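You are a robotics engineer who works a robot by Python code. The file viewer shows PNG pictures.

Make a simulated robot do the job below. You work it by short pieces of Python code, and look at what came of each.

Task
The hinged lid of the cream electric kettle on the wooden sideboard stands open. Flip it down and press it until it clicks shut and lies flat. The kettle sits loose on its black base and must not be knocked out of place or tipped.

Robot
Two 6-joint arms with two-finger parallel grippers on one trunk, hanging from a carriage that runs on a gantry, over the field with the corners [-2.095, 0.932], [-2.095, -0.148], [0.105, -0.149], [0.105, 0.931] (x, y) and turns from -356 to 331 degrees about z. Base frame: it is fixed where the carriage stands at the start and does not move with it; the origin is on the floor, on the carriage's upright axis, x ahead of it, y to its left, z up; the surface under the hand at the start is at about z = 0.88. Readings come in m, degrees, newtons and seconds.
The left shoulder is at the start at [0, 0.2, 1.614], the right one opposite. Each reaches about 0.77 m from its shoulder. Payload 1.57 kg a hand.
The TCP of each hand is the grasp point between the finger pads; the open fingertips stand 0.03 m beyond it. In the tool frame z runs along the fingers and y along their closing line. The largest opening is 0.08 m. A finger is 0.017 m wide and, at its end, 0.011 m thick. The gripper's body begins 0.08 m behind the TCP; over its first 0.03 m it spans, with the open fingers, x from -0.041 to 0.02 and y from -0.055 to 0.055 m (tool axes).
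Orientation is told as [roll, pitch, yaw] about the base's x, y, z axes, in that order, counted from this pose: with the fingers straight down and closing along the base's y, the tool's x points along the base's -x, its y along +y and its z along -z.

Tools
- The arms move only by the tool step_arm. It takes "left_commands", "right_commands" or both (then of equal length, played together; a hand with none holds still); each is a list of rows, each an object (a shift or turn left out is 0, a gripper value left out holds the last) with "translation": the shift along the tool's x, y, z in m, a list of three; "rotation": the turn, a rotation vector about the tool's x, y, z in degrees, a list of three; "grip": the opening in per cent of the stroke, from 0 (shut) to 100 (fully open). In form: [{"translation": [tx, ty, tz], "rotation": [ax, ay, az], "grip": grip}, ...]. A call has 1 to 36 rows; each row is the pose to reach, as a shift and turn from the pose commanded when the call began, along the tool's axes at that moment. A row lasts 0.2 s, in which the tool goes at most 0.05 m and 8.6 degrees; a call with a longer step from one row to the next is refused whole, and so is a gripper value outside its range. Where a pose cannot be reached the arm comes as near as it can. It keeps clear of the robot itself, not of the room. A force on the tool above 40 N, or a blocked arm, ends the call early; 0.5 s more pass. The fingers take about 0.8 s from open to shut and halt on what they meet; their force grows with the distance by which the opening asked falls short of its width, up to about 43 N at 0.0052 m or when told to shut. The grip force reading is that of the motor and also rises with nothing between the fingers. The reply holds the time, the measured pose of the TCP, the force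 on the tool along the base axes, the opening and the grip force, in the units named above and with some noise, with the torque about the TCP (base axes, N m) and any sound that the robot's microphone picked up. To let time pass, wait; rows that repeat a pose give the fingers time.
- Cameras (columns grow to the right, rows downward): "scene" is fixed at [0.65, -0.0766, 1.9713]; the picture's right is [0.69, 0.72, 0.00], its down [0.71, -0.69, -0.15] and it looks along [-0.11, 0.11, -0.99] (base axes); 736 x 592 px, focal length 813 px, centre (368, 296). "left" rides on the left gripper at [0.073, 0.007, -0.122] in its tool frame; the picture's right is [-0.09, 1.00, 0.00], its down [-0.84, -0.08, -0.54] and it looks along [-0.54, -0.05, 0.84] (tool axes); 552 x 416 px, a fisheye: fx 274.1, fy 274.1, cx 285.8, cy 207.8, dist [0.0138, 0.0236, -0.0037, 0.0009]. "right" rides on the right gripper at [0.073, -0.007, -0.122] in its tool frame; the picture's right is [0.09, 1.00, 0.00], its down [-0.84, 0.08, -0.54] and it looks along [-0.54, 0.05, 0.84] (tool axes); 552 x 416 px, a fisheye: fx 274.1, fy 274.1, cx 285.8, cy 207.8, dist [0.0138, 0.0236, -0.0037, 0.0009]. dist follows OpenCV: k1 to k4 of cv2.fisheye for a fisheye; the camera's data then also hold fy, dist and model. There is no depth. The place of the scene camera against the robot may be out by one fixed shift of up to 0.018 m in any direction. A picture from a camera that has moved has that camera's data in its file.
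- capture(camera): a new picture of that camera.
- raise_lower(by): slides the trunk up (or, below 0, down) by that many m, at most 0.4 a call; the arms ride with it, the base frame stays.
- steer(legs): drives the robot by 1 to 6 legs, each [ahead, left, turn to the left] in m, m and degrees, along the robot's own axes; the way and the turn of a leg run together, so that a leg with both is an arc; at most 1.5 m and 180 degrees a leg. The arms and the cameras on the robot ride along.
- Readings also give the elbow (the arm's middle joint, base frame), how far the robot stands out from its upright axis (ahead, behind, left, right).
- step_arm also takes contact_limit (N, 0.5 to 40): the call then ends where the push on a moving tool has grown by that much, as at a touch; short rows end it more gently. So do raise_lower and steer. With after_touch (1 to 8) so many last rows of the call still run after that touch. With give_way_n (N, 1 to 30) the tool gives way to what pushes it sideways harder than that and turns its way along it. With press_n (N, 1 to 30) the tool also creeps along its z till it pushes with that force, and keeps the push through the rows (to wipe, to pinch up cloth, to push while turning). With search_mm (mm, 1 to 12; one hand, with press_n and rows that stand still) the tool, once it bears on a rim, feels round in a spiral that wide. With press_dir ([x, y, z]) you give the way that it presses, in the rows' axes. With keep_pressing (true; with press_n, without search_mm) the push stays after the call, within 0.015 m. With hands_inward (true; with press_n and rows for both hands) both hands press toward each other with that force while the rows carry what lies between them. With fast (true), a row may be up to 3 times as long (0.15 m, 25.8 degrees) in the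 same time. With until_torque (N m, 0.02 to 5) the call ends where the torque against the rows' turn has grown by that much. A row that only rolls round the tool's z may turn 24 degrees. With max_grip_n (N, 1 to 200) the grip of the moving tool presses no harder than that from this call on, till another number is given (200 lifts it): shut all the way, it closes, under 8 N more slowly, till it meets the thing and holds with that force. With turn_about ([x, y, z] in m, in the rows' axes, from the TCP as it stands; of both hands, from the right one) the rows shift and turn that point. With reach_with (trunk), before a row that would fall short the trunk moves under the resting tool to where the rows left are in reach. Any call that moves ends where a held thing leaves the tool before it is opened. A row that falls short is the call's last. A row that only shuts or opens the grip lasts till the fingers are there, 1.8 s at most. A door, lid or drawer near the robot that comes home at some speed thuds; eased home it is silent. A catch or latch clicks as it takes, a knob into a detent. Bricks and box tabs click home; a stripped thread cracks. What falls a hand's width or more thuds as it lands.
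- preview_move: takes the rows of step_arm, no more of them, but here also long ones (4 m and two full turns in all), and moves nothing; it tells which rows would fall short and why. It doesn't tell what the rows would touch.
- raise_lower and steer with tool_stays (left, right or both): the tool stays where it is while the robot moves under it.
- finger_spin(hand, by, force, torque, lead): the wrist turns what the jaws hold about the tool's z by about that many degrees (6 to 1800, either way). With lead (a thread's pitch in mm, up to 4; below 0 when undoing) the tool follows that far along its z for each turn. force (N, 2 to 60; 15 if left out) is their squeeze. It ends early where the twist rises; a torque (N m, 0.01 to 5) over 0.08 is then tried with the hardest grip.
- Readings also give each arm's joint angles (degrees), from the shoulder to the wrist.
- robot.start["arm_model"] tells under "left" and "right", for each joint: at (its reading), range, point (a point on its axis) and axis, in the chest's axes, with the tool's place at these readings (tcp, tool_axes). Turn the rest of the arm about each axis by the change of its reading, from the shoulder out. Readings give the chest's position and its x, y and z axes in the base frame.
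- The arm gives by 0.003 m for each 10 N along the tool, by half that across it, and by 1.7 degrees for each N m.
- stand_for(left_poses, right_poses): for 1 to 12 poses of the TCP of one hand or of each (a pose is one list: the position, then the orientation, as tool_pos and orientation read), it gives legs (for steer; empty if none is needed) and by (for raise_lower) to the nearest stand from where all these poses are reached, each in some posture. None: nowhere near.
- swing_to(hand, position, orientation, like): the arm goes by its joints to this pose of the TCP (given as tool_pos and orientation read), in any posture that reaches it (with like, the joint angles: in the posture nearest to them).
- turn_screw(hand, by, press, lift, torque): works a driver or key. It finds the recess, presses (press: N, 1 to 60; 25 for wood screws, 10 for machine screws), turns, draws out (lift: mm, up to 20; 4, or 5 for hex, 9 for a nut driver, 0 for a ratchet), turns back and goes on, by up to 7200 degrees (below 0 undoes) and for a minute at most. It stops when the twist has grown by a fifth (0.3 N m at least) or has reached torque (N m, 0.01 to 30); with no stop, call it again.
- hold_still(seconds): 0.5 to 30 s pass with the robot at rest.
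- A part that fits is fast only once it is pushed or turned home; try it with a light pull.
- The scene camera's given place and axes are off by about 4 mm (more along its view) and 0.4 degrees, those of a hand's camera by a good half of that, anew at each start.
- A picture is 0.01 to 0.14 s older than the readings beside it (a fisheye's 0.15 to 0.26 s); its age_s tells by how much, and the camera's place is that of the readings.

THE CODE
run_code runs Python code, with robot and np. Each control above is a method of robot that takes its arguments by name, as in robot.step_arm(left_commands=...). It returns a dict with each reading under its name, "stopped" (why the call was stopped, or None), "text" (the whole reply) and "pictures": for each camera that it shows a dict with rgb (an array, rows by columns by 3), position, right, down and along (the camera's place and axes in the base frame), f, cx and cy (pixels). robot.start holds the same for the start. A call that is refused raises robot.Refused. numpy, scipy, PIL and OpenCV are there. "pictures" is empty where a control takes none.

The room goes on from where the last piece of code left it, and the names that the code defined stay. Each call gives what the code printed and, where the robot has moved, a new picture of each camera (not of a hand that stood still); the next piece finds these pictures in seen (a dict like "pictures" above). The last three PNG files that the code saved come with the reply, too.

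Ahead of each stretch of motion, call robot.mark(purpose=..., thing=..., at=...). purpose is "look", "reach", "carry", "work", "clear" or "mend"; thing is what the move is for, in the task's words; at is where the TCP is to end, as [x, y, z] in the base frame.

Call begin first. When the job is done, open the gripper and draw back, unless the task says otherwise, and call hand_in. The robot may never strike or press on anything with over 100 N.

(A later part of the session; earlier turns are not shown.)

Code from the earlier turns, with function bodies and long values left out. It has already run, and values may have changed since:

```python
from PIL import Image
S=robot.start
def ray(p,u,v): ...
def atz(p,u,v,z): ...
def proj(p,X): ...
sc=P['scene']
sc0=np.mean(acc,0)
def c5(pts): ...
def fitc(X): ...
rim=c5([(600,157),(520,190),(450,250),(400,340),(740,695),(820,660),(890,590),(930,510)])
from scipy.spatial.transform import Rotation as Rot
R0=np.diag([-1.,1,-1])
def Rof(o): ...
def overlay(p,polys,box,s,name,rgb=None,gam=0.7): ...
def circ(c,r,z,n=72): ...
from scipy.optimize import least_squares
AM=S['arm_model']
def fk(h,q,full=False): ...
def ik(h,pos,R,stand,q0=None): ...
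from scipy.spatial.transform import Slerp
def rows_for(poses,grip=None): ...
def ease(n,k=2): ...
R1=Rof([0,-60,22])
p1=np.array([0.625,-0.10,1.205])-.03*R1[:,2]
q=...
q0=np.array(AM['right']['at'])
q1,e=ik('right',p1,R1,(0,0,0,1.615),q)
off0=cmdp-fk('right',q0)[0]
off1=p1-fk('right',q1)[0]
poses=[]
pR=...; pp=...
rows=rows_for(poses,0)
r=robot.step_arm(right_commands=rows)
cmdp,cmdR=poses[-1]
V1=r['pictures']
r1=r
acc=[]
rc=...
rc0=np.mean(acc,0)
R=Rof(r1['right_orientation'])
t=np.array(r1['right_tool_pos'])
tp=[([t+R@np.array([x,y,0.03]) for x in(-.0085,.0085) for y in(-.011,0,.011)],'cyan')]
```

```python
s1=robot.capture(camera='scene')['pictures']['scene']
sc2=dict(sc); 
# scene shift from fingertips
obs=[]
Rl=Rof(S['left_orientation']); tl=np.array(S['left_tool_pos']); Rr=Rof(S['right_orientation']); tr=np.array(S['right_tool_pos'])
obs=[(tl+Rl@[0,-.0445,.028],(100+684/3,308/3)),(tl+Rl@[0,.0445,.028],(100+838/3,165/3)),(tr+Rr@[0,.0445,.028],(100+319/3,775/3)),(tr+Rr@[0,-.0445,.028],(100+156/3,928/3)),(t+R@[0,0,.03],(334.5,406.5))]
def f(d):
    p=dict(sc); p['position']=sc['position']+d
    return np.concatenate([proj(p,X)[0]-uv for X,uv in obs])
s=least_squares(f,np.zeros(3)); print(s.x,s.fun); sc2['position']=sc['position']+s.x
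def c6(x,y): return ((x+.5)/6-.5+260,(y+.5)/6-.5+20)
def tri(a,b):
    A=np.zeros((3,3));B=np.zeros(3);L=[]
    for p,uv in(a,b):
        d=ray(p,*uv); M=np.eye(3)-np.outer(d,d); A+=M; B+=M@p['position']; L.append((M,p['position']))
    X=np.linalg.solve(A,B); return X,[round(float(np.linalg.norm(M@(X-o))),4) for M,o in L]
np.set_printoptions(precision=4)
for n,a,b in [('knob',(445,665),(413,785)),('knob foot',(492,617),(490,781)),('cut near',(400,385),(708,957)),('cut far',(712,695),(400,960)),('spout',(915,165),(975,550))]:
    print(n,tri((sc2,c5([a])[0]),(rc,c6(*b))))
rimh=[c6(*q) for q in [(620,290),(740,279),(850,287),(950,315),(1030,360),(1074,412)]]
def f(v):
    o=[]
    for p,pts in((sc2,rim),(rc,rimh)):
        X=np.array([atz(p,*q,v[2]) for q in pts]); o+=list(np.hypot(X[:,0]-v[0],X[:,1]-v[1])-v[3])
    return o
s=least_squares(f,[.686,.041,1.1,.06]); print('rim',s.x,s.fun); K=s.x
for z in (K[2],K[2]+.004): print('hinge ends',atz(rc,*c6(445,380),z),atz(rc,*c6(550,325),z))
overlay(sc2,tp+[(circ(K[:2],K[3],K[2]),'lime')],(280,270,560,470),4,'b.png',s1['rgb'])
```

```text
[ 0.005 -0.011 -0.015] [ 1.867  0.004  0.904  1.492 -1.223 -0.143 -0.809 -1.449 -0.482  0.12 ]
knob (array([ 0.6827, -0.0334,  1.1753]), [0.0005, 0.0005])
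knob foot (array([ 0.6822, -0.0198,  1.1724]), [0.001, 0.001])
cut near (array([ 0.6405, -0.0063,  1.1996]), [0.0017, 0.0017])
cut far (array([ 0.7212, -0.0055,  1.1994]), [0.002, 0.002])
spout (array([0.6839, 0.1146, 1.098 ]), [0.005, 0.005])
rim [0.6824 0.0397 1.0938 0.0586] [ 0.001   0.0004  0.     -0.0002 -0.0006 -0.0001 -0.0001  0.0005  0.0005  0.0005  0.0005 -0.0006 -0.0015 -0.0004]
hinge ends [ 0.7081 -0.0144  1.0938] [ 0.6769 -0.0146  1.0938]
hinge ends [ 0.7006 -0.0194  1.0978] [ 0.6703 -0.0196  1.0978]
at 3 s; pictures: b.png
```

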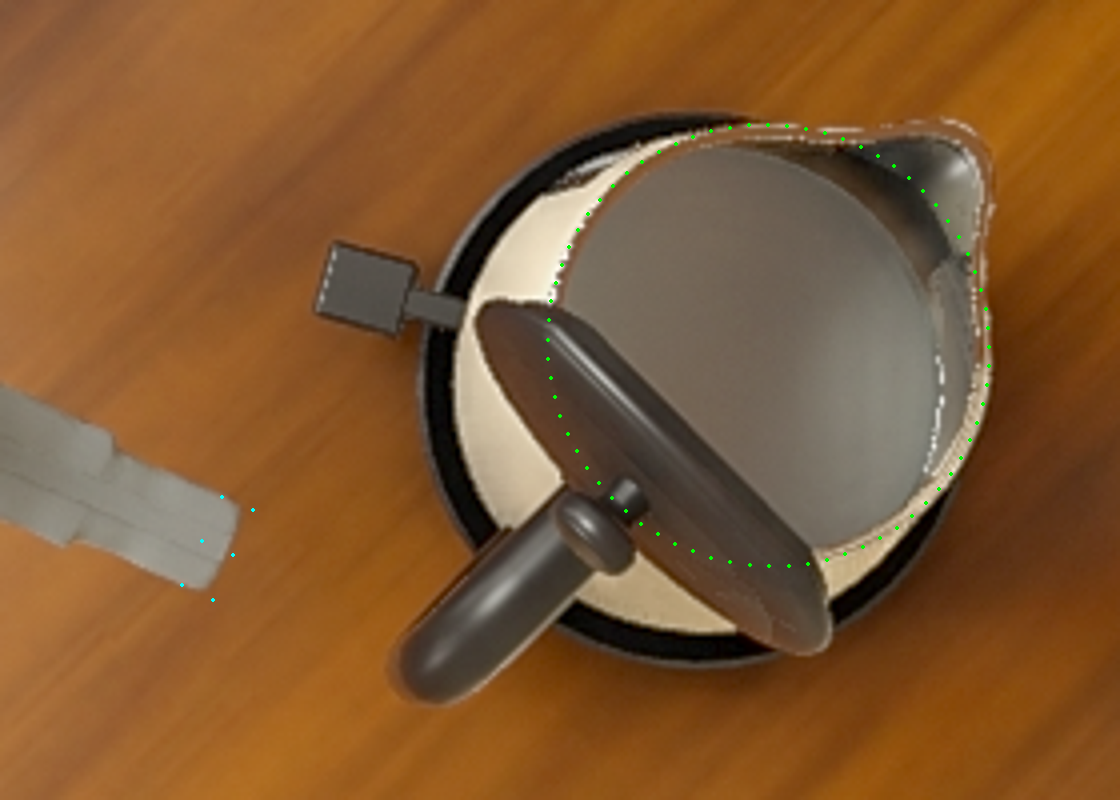

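```python
robot.mark(purpose='reach',thing='hinged lid of the kettle',at=[float(v) for v in p1])
r=robot.steer(legs=[[0.1,0.0,23]],tool_stays='right'); print(r['text']); r2=r
```

```text
t: 6.9
left_tool_pos: [0.3146, 0.3293, 1.0002]
left_orientation: [0.0, -28.8, 23.2]
left_ft_force: [-0.5, 0.7, -0.4]
left_wrist_torque: [-0.01, 0.01, 0.01]
left_opening: 0.0799
left_grip_force: 0.0
left_joint angles: [0.0, -5.6, 0.0, 75.6, 0.1, -41.3, 0.0]
left_elbow: [0.0239, 0.2046, 1.3096]
right_tool_pos: [0.5996, -0.1092, 1.2217]
right_orientation: [0.5, -60.1, 21.6]
right_ft_force: [0.2, 0.3, 0.2]
right_wrist_torque: [-0.01, 0.03, 0.02]
right_opening: 0.0004
right_grip_force: 33.6
right_joint angles: [27.5, -4.6, 0.0, 108.6, 30.0, -50.9, -33.8]
right_elbow: [0.1878, -0.1631, 1.3093]
trunk travel left (down, up): [-0.613, 0.023]
robot x, y, heading: [0.099, 0.0186, 23.0]
stands out: [0.443, 0.094, 0.263, 0.363]
chest position: [0.0975, 0.0191, 1.6145]
chest axes: [[0.9202, 0.3915, 0.0], [-0.3915, 0.9202, 0.0], [0.0, 0.0, 1.0]]
at 7 s; pictures: scene, left
```

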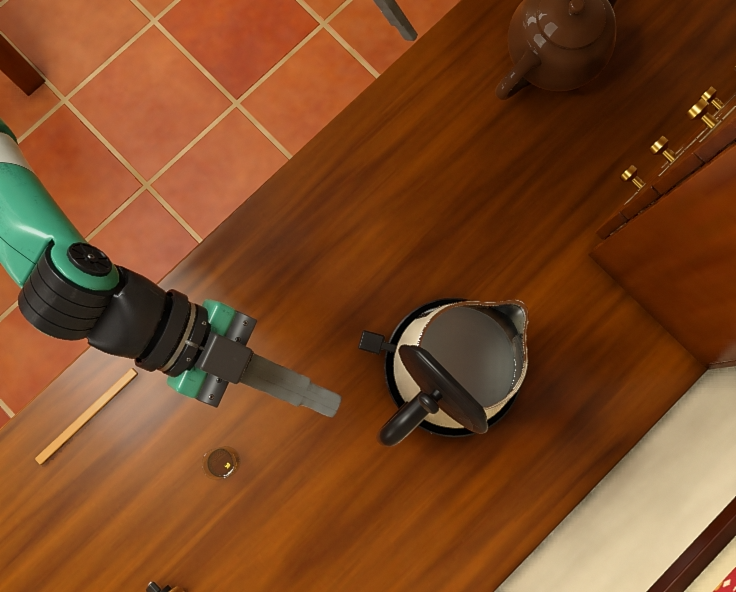

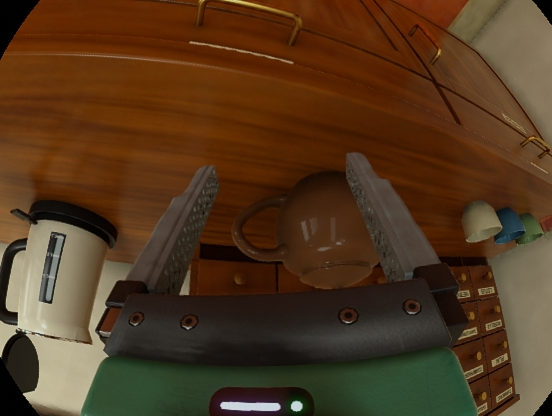

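```python
cmdp=np.array(r2['right_tool_pos']); cmdR=Rof(r2['right_orientation'])
ST=(0.0975,0.0191,23.0,1.6145)
H=np.array([0.6824,-0.019,1.097])
def lidax(th):
    a=np.radians(th); return np.array([[1,0,0],[0,np.cos(a),np.sin(a)],[0,-np.sin(a),np.cos(a)]]).T
def dome(x,u): return 0.004+0.011*(1-(x*x+(u-.059)**2)/.0586**2)
corn=np.array([[x,y,.029] for x in(-.007,.007) for y in(-.009,.009)])
def pose_at(th):
    pit=np.interp(th,[0,30,80,110],[-46,-52,-58,-60]); R=Rof([0,pit,22]); L=lidax(th)
    p=H+L@[-.032,.086,.01]-R@[.007,.009,.029]
    loc=(p+corn@R.T-H)@L; gap=(loc[:,2]-dome(loc[:,0],loc[:,1])).min()
    return p-gap*L[:,2],R
pa,Ra=pose_at(88)
sl=Slerp([0,1],Rot.from_matrix([cmdR,Ra])); mid=pa+np.array([0,-.025,0])
poses=[((1-s)**2*cmdp+2*s*(1-s)*mid+s*s*pa, sl(s).as_matrix()) for s in(.1,.3,.55,.8,1)]
poses+=[pose_at(th) for th in (83,79,75,70,65,59,53,47,41,35,29,24,19,15,13)]
q=r2['right_joint angles']; pp=cmdp
for p,R in poses+[pose_at(0),pose_at(-8)]:
    q,e=ik('right',p,R,ST,q); print(p,q.round(0),round(e,4),round(np.linalg.norm(p-pp),4)); pp=p
print(robot.preview_move(right_commands=rows_for(poses+[pose_at(0),pose_at(-8)]))['text'])
def lidpts(th):
    a=np.linspace(0,2*np.pi,90); loc=np.c_[.0586*np.cos(a),np.minimum(.059+.0586*np.sin(a),.103),np.full(90,.003)]
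    kn=np.c_[.011*np.cos(a[::4]),.0746+.011*np.sin(a[::4]),np.full(len(a[::4]),.028)]
    return H+np.r_[loc,kn]@lidax(th).T
rc2=robot.capture(camera='right')['pictures']['right']
trail=[p+R@[.007,.009,.029] for p,R in poses]
overlay(rc2,[(lidpts(80),'lime'),(circ(K[:2],K[3],K[2]),'red'),(trail,'cyan')],(260,20,460,200),5,'a.png',gam=.55)
overlay(seen['left'],[(lidpts(80),'lime'),(circ(K[:2],K[3],K[2]),'red'),(trail,'cyan')],(0,180,160,416),4,'b.png',gam=.55)
L0=seen['left']
```

```text
[ 0.6062 -0.1011  1.2184] [ 25.  -4.   0. 107.  28. -49. -32.] 0.0 0.011
[ 0.6173 -0.0858  1.2129] [ 22.  -2.   0. 103.  25. -47. -28.] 0.0 0.0197
[ 0.6272 -0.0685  1.2079] [ 18.   1.   0. 100.  21. -45. -24.] 0.0 0.0205
[ 0.6328 -0.0533  1.2051] [ 15.   2.   0.  98.  18. -43. -20.] 0.0 0.0164
[ 0.6342 -0.0426  1.2044] [ 13.   3.   0.  97.  15. -43. -17.] 0.0 0.0108
[ 0.6343 -0.034   1.2047] [ 11.   3.   0.  97.  13. -43. -15.] 0.0 0.0086
[ 0.6344 -0.028   1.2046] [ 10.   4.   0.  97.  11. -43. -13.] 0.0 0.0061
[ 0.6346 -0.0219  1.204 ] [  9.   4.   0.  96.  10. -44. -11.] 0.0 0.0061
[ 0.6348 -0.0144  1.2028] [  7.   5.   0.  96.   8. -44.  -9.] 0.0 0.0076
[ 0.635  -0.0071  1.2009] [  6.   5.   0.  95.   6. -45.  -7.] 0.0 0.0076
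[0.6353 0.0014 1.1978] [  4.   6.   0.  94.   4. -45.  -5.] 0.0 0.0091
[0.6356 0.0096 1.1938] [  3.   7.   0.  92.   2. -45.  -3.] 0.0 0.009
[0.6358 0.0172 1.189 ] [  2.   8.   0.  91.   1. -45.  -1.] 0.0 0.009
[0.6361 0.0243 1.1834] [  1.   9.   0.  89.  -1. -44.   1.] 0.0 0.009
[0.6364 0.0307 1.1772] [ -0.  10.   0.  86.  -2. -44.   2.] 0.0 0.009
[0.6367 0.0364 1.1703] [ -1.  11.   0.  84.  -3. -43.   3.] 0.0 0.0089
[0.637  0.0406 1.1643] [ -2.  12.   0.  82.  -3. -43.   4.] 0.0 0.0074
[0.6374 0.0443 1.1579] [ -3.  13.   0.  80.  -4. -43.   5.] 0.0 0.0074
[0.6377 0.0468 1.1526] [ -3.  13.   0.  78.  -4. -43.   6.] 0.0 0.0059
[0.6379 0.0479 1.1499] [ -3.  14.   0.  77.  -4. -42.   6.] 0.0 0.0029
[0.6389 0.0527 1.1348] [ -4.  16.   0.  72.  -5. -42.   7.] 0.0 0.0159
[0.6389 0.0539 1.125 ] [ -4.  17.   0.  68.  -5. -39.   7.] 0.0 0.0099
every row is in reach
at 7 s; pictures: scene, a.png, b.png
```

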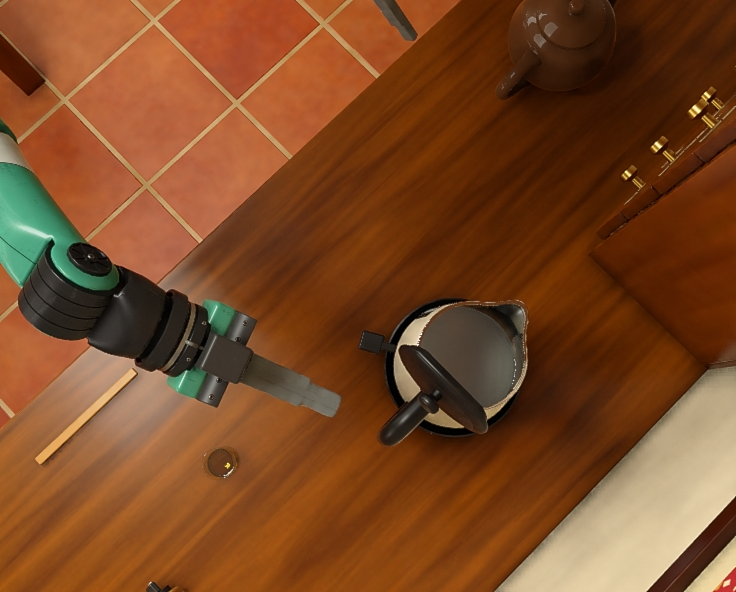

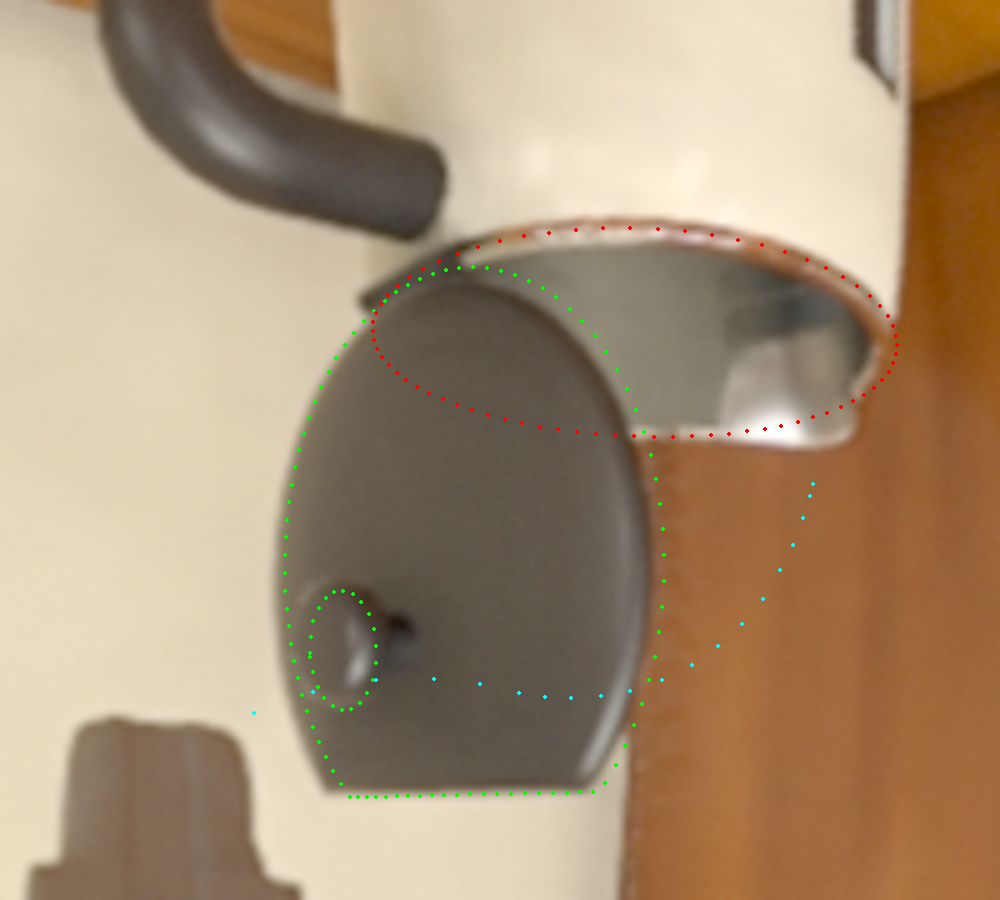

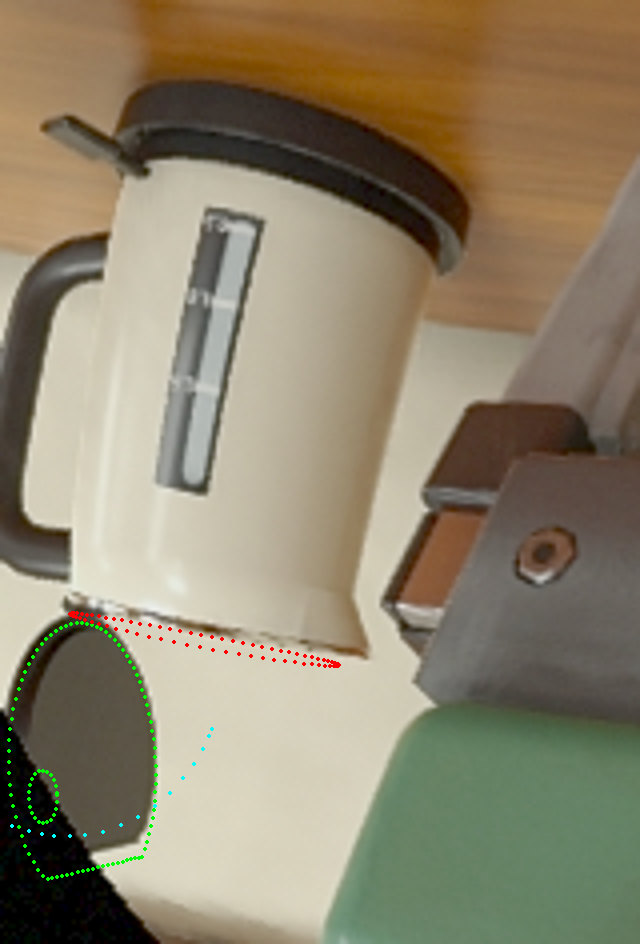

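```python
H=np.array([0.6830,-0.021,1.0945])
pa,Ra=pose_at(88)
sl=Slerp([0,1],Rot.from_matrix([cmdR,Ra])); mid=pa+np.array([0,-.025,0])
poses=[((1-s)**2*cmdp+2*s*(1-s)*mid+s*s*pa, sl(s).as_matrix()) for s in(.1,.3,.55,.8,1)]
poses+=[pose_at(th) for th in (83,79,75,70,65,59,53,47,41,35,29,24,19,16,14)]
robot.mark(purpose='work',thing='hinged lid of the kettle',at=[float(v) for v in poses[-1][0]])
r=robot.step_arm(right_commands=rows_for(poses)); print(r['text']); r3=r
cmdp,cmdR=poses[-1]
rc3=robot.capture(camera='right')['pictures']['right']; lc3=robot.capture(camera='left')['pictures']['left']
overlay(rc3,[],(160,40,400,240),4,'a.png',gam=.55)
overlay(lc3,[],(0,180,160,416),4,'b.png',gam=.55)
```

```text
t: 11.3
left_tool_pos: [0.3147, 0.3294, 1.0002]
left_orientation: [0.0, -28.8, 23.2]
left_ft_force: [-0.6, -1.1, -0.9]
left_wrist_torque: [0.0, 0.01, -0.02]
left_opening: 0.0799
left_grip_force: 0.0
left_joint angles: [0.0, -5.7, 0.0, 75.6, 0.0, -41.3, 0.0]
left_elbow: [0.0239, 0.2046, 1.3096]
right_tool_pos: [0.6399, 0.0444, 1.149]
right_orientation: [0.2, -48.8, 21.8]
right_ft_force: [-0.7, -0.5, 0.7]
right_wrist_torque: [0.0, 0.0, -0.03]
right_opening: 0.0004
right_grip_force: 33.5
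right_joint angles: [-2.3, 13.7, 0.0, 76.9, -3.8, -42.0, 5.2]
right_elbow: [0.2694, -0.1207, 1.3292]
right joints allow a turn about the tool's z of: [160.0, -170.0]
trunk travel left (down, up): [-0.613, 0.023]
robot x, y, heading: [0.099, 0.0186, 23.1]
stands out: [0.537, 0.094, 0.263, 0.265]
chest position: [0.0975, 0.0191, 1.6145]
chest axes: [[0.9201, 0.3916, 0.0], [-0.3916, 0.9201, 0.0], [0.0, 0.0, 1.0]]
heard: click
at 11 s; pictures: scene, right, a.png, b.png
```

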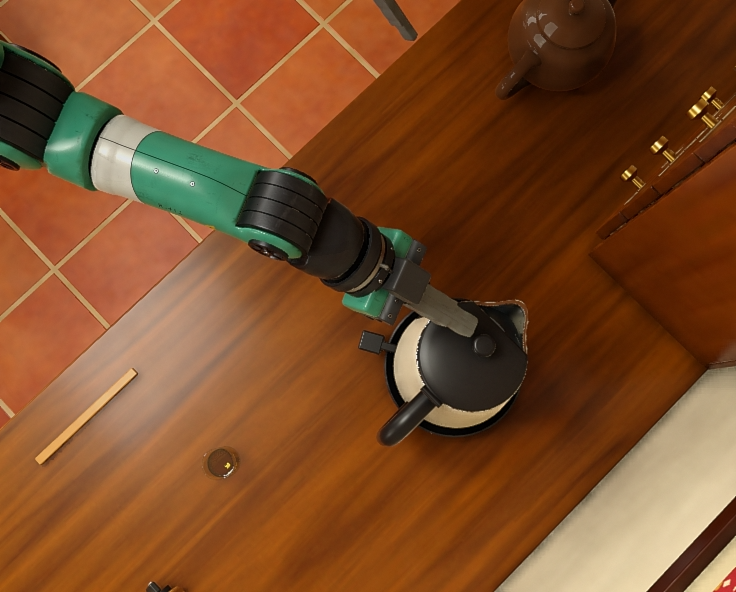

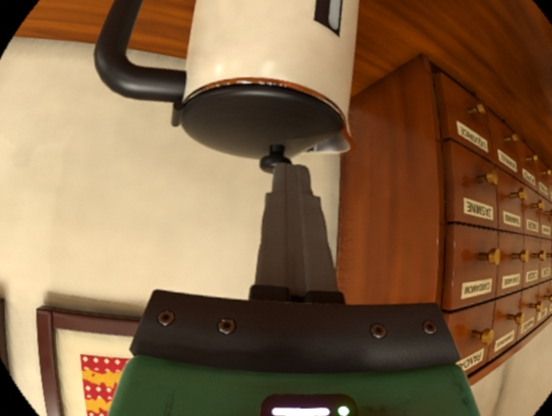

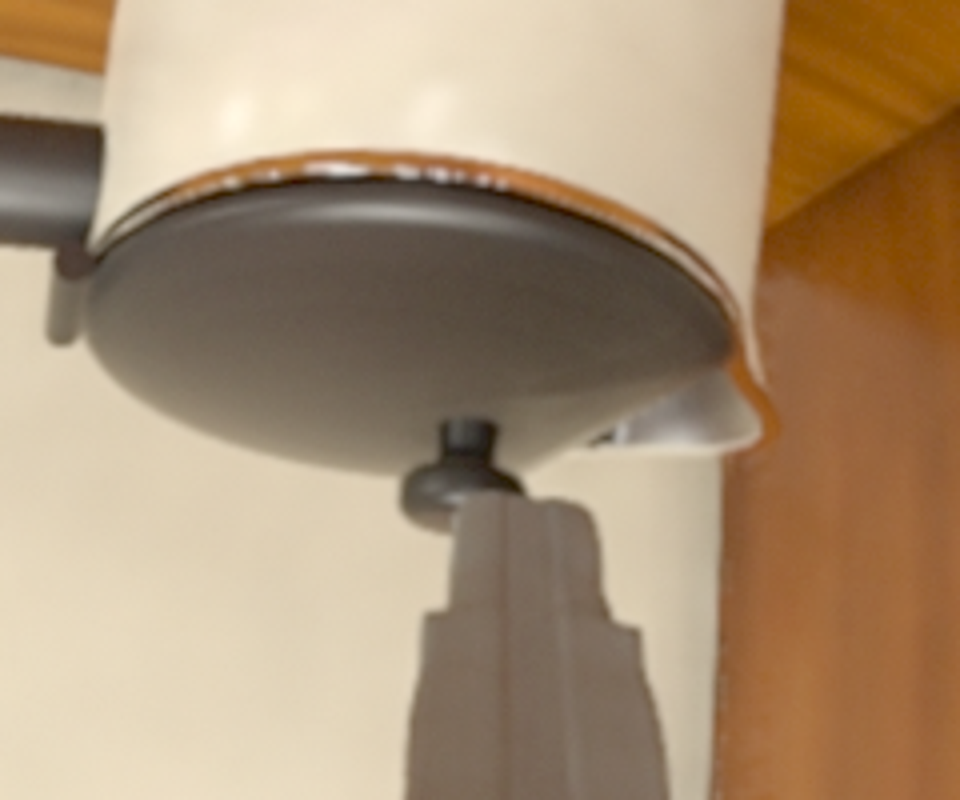

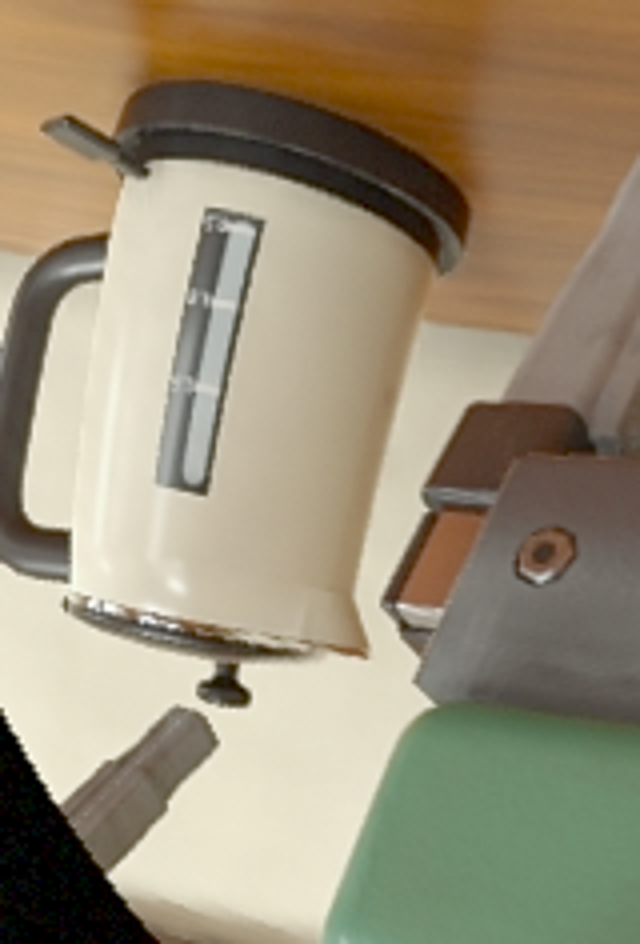

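```python
s3=seen['scene']
print('knob',tri((sc2,(484.5,345)),(rc3,(160+462/4-.4,40+495/4-.4))))
print('knob L',tri((sc2,(484.5,345)),(lc3,(223/4-.4,180+692/4-.4))))
for th in (14,7,0,-4):
    p,R=pose_at(th); print(th,p); print(p+corn@R.T)
overlay(sc2,[(circ(K[:2],K[3],K[2]),'lime')],(340,270,560,470),5,'a.png',s3['rgb'],.6)
```

```text
knob (array([0.6828, 0.0549, 1.1155]), [0.0013, 0.0013])
knob L (array([0.6824, 0.0523, 1.1133]), [0.0019, 0.0019])
14 [0.6384 0.0454 1.1488]
[[0.6663 0.0469 1.1349]
 [0.6596 0.0636 1.1349]
 [0.6577 0.0435 1.1244]
 [0.651  0.0602 1.1244]]
7 [0.639  0.0485 1.1403]
[[0.6665 0.0499 1.1258]
 [0.6598 0.0666 1.1258]
 [0.6577 0.0464 1.1155]
 [0.651  0.0631 1.1155]]
0 [0.6395 0.0507 1.1323]
[[0.6668 0.052  1.1172]
 [0.66   0.0686 1.1172]
 [0.6577 0.0483 1.1071]
 [0.651  0.065  1.1071]]
-4 [0.6395 0.0514 1.1274]
[[0.6668 0.0527 1.1123]
 [0.66   0.0694 1.1123]
 [0.6577 0.0491 1.1022]
 [0.651  0.0658 1.1022]]
at 11 s; pictures: a.png
```

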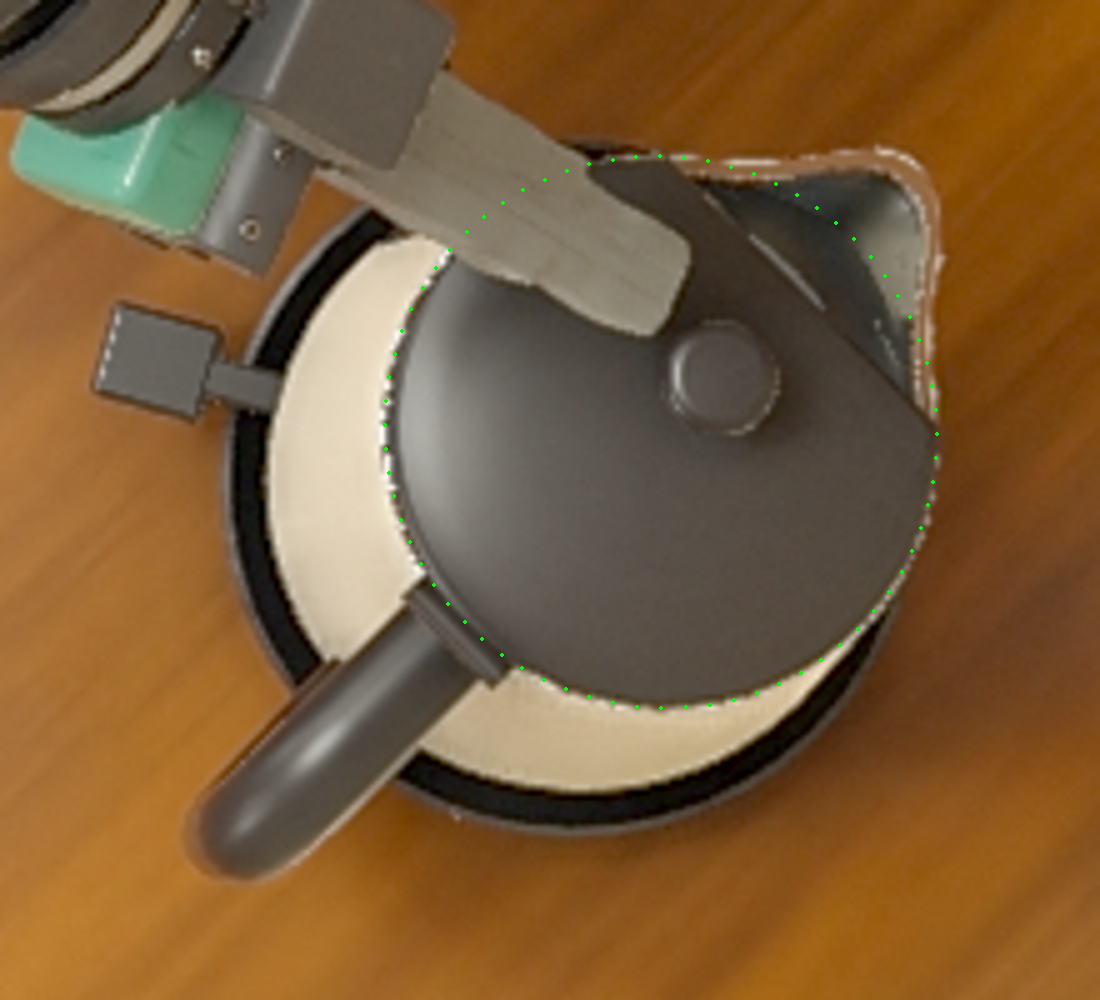

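```python
Rp=Rof([0,-46,22]); sl=Slerp([0,1],Rot.from_matrix([cmdR,Rp]))
pb=np.array([0.6360,0.050,1.131])
poses=[(cmdp+(pb-cmdp)*s,sl(s).as_matrix()) for s in(.25,.5,.75,1)]
poses+=[(pb+np.array([0.0002,0.0001,-.0012])*i,Rp) for i in range(1,16)]
robot.mark(purpose='work',thing='hinged lid of the kettle',at=[0.638,0.050,1.122])
r=robot.step_arm(right_commands=rows_for(poses),contact_limit=10); print(r['stopped']); print(r['text']); r4=r
rc4=robot.capture(camera='right')['pictures']['right']; lc4=robot.capture(camera='left')['pictures']['left']
overlay(rc4,[],(160,60,400,260),4,'a.png',gam=.55)
overlay(lc4,[],(0,180,160,416),4,'b.png',gam=.55)
```

```text
stopped in row 11 (right hand): the force on the tool changed by as much as was asked; the commanded pose now lies on the row's line, as far along as the tool got
t: 14.1
left_tool_pos: [0.3147, 0.3294, 1.0002]
left_orientation: [0.0, -28.8, 23.2]
left_ft_force: [0.2, 0.3, 0.7]
left_wrist_torque: [0.01, 0.06, 0.03]
left_opening: 0.0799
left_grip_force: 0.1
left_joint angles: [0.0, -5.7, 0.0, 75.7, 0.0, -41.3, 0.0]
left_elbow: [0.0239, 0.2046, 1.3096]
right_tool_pos: [0.6384, 0.0499, 1.1253]
right_orientation: [0.1, -46.0, 21.8]
right_ft_force: [0.1, 0.6, 0.2]
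right_wrist_torque: [0.02, 0.0, 0.01]
right_opening: 0.0004
right_grip_force: 33.3
right_joint angles: [-3.1, 15.8, 0.0, 70.6, -4.7, -40.5, 6.5]
right_elbow: [0.2794, -0.1171, 1.3327]
right joints allow a turn about the tool's z of: [160.0, -180.0]
trunk travel left (down, up): [-0.613, 0.023]
robot x, y, heading: [0.0991, 0.0186, 23.1]
stands out: [0.536, 0.094, 0.263, 0.266]
chest position: [0.0976, 0.0192, 1.6144]
chest axes: [[0.9201, 0.3917, 0.0], [-0.3917, 0.9201, 0.0], [0.0, 0.0, 1.0]]
stopped in row 11 (right hand): the force on the tool changed by as much as was asked; the commanded pose now lies on the row's line, as far along as the tool got
at 14 s; pictures: scene, right, a.png, b.png
```

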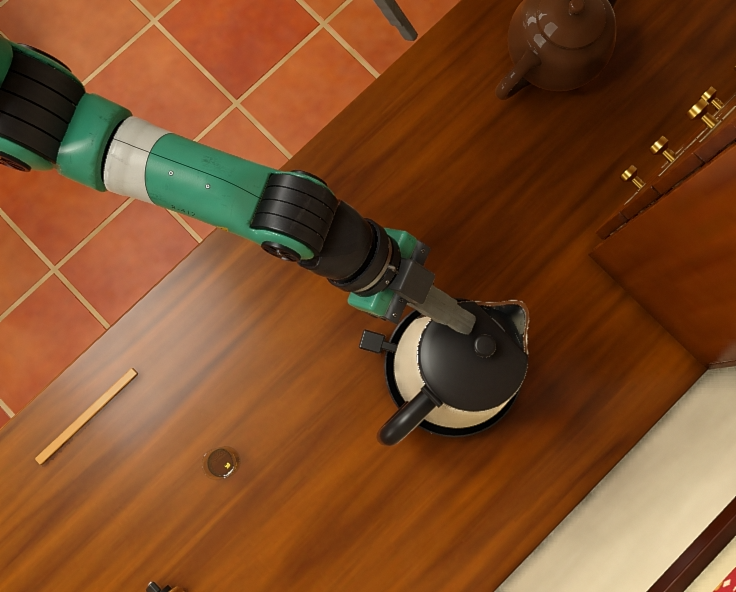

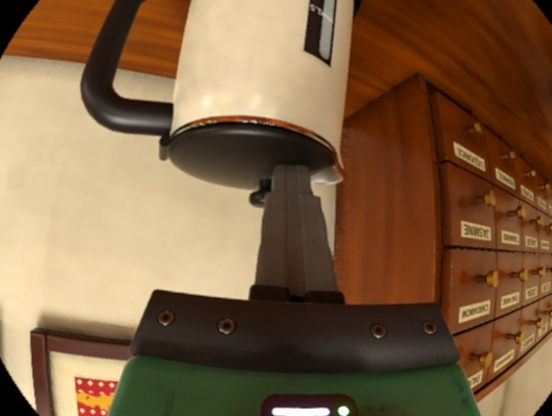

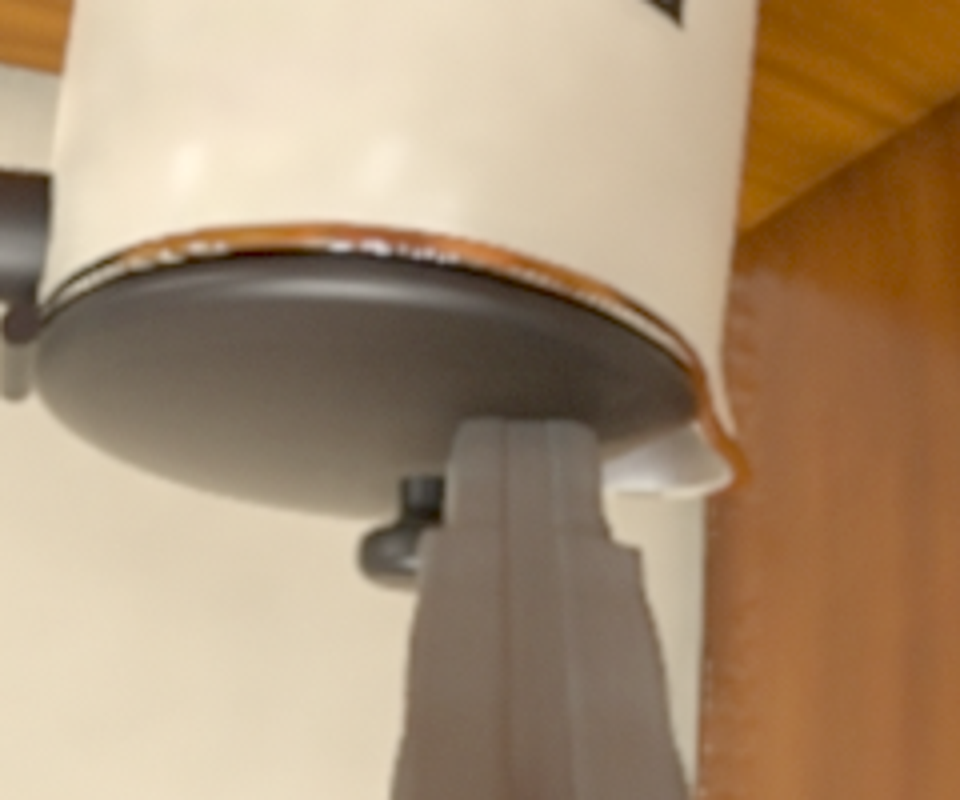

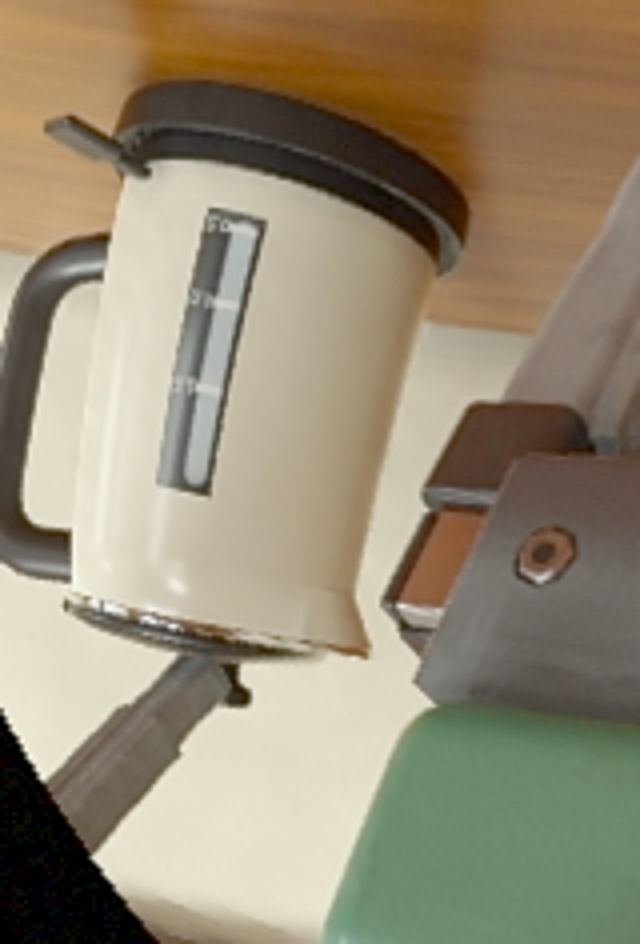

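```python
a=np.mean([robot.capture(camera='right')['pictures']['right']['rgb'].astype(float) for i in range(6)],0)
b=np.mean([robot.capture(camera='left')['pictures']['left']['rgb'].astype(float) for i in range(6)],0)
overlay(rc4,[],(150,100,360,215),7,'a.png',a,gam=.6)
overlay(lc4,[],(5,310,105,370),12,'b.png',b,gam=.6).rotate(180).save('b.png')
```

```text
at 14 s; pictures: a.png, b.png
```

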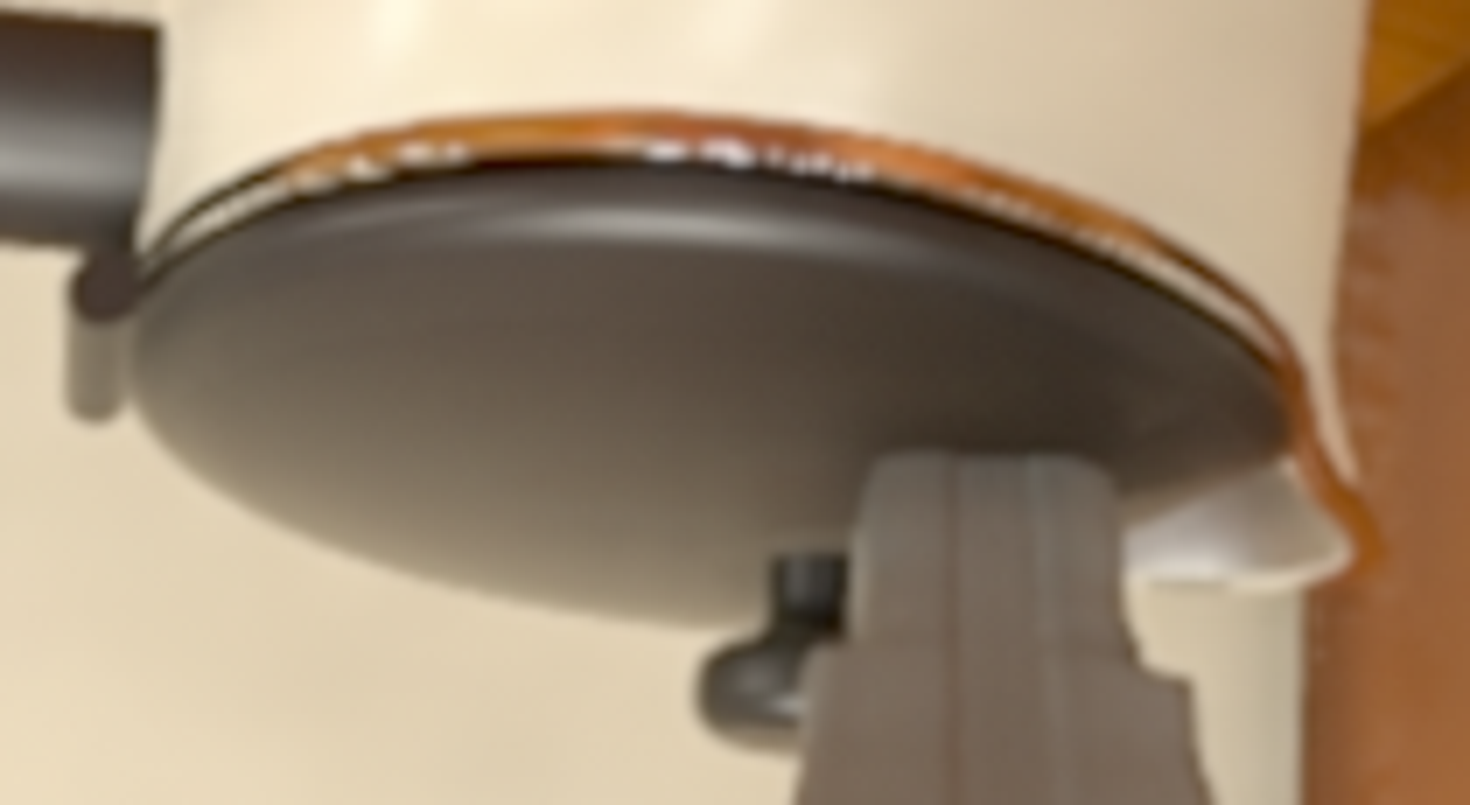

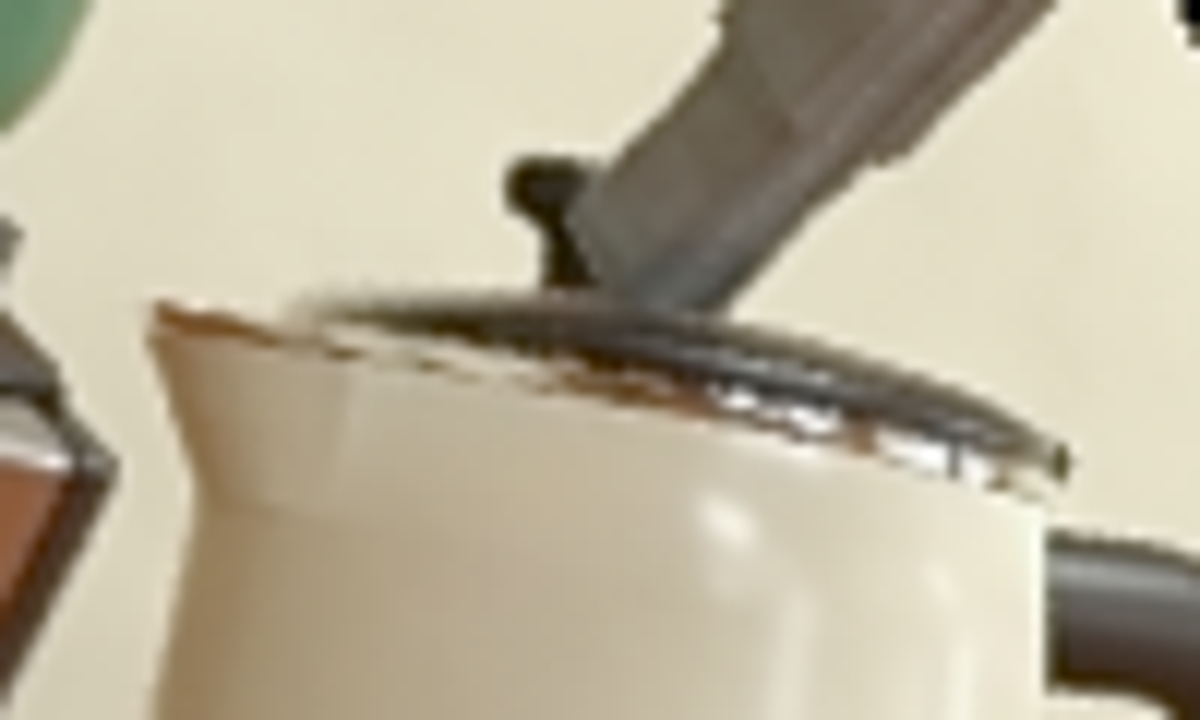

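```python
cmdp=np.array(r4['right_tool_pos']); cmdR=Rof(r4['right_orientation'])
pe=np.array([0.515,0.0,1.175]); Re=Rof([0,-60,22]); mid=cmdp+np.array([-.025,-.01,.055])
sl=Slerp([0,1],Rot.from_matrix([cmdR,Re]))
poses=[((1-s)**2*cmdp+2*s*(1-s)*mid+s*s*pe, sl(min(s,1)).as_matrix()) for s in ease(9)]
rows=rows_for(poses)
for w in rows[3:]: w['grip']=100
pv=robot.preview_move(right_commands=rows)['text']; print(pv)
if pv.startswith('every row'):
    robot.mark(purpose='clear',thing='hinged lid of the kettle',at=[float(v) for v in pe])
    r=robot.step_arm(right_commands=rows); print(r['text'])
    s5=robot.capture(camera='scene')['pictures']['scene']; lc5=robot.capture(camera='left')['pictures']['left']
    Image.fromarray(np.hstack([sc0.astype(np.uint8)[270:470,340:560],s5['rgb'][270:470,340:560]])).resize((1320,600),Image.BICUBIC).save('a.png')
    Image.fromarray(np.hstack([L0['rgb'][180:416,0:160][::-1,::-1],lc5['rgb'][180:416,0:160][::-1,::-1]])).resize((1280,944),Image.BICUBIC).save('b.png')
```

```text
every row is in reach
t: 16.4
left_tool_pos: [0.3147, 0.3293, 1.0002]
left_orientation: [0.0, -28.8, 23.2]
left_ft_force: [-0.2, -0.9, 0.3]
left_wrist_torque: [0.01, -0.02, -0.01]
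left_opening: 0.0799
left_grip_force: 0.0
left_joint angles: [0.0, -5.6, 0.0, 75.6, 0.1, -41.3, 0.0]
left_elbow: [0.0239, 0.2046, 1.3096]
right_tool_pos: [0.5146, 0.0009, 1.1771]
right_orientation: [0.1, -59.9, 22.1]
right_ft_force: [-0.2, -0.1, -0.3]
right_wrist_torque: [0.0, 0.01, -0.02]
right_opening: 0.0801
right_grip_force: 0.0
right_joint angles: [-6.8, -16.5, 0.0, 108.9, -12.2, -33.4, 14.2]
right_elbow: [0.128, -0.1914, 1.3127]
right joints allow a turn about the tool's z of: [160.0, -180.0]
trunk travel left (down, up): [-0.613, 0.023]
robot x, y, heading: [0.099, 0.0186, 23.1]
stands out: [0.407, 0.106, 0.263, 0.27]
chest position: [0.0975, 0.0191, 1.6145]
chest axes: [[0.9201, 0.3916, 0.0], [-0.3916, 0.9201, 0.0], [0.0, 0.0, 1.0]]
at 16 s; pictures: scene, right, a.png, b.png
```

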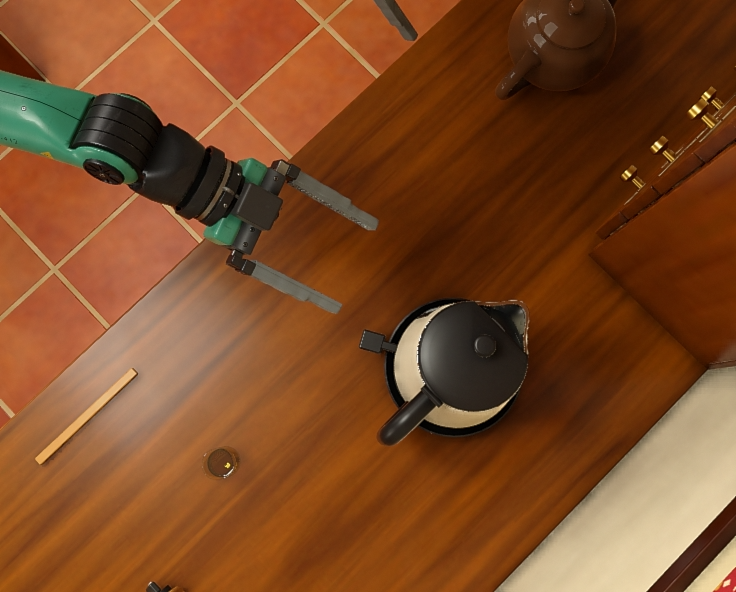

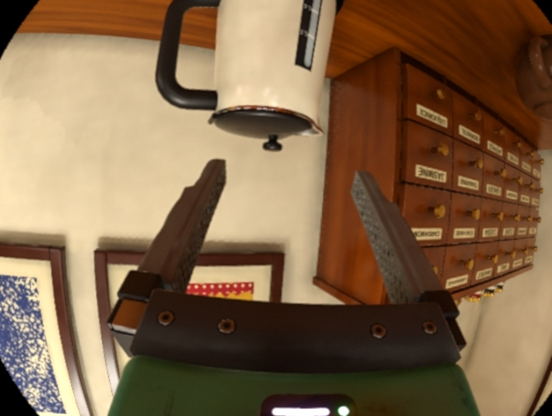

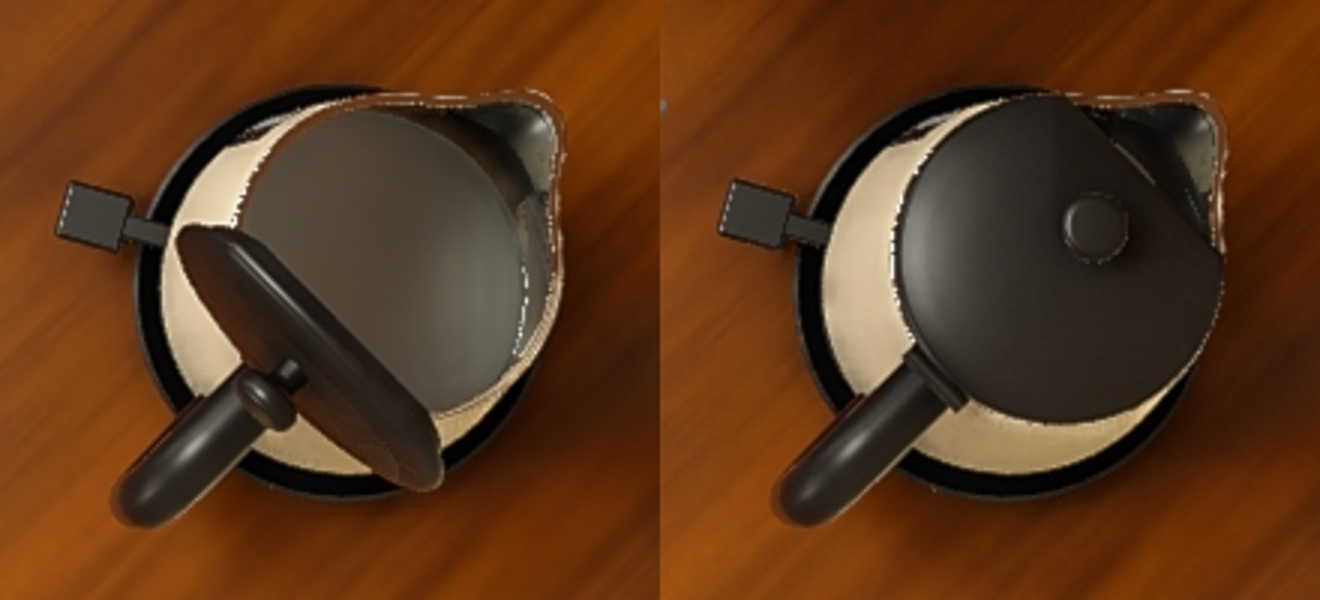

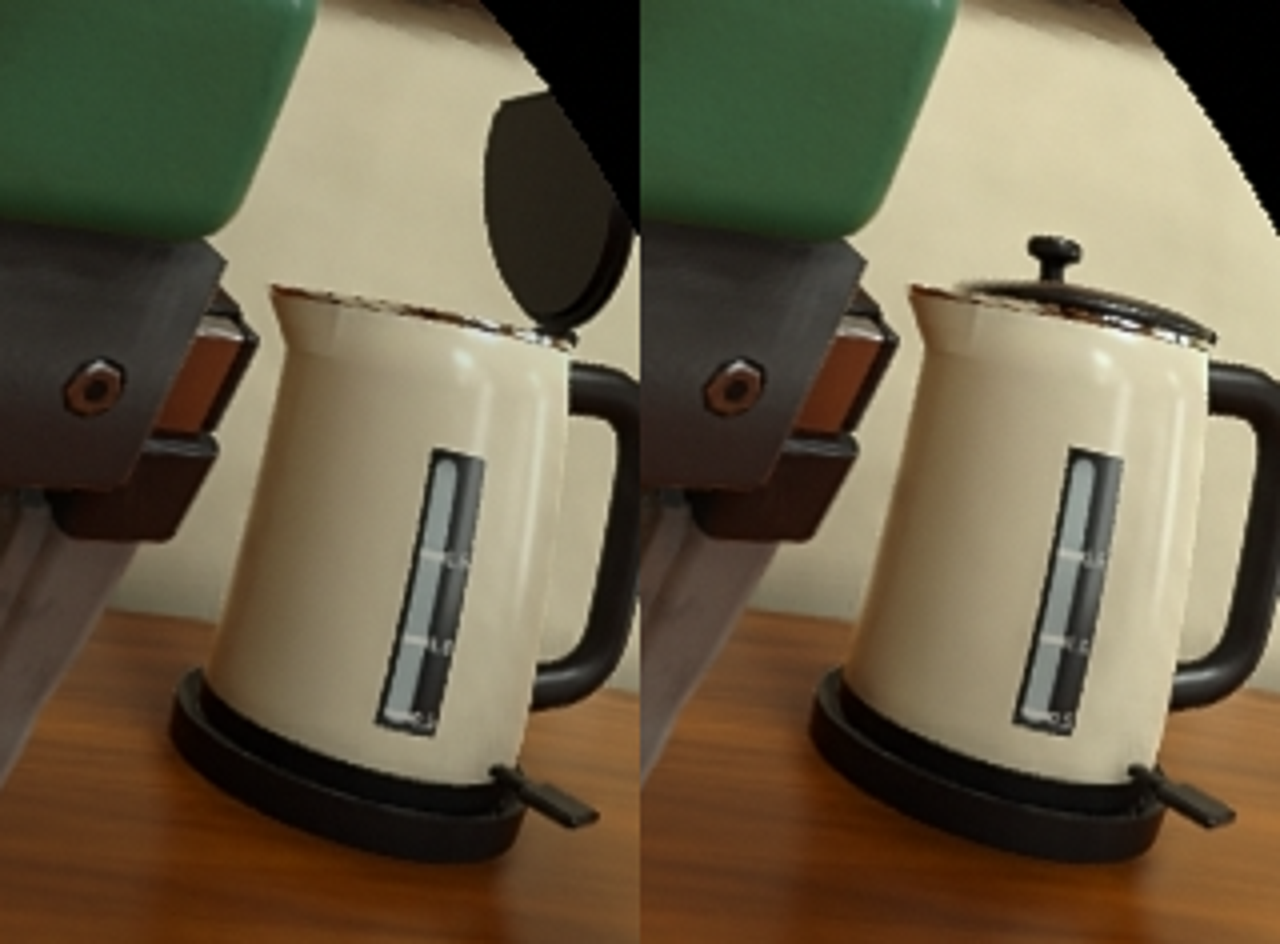

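Request:
hand_in()

```text
Handed in.
```

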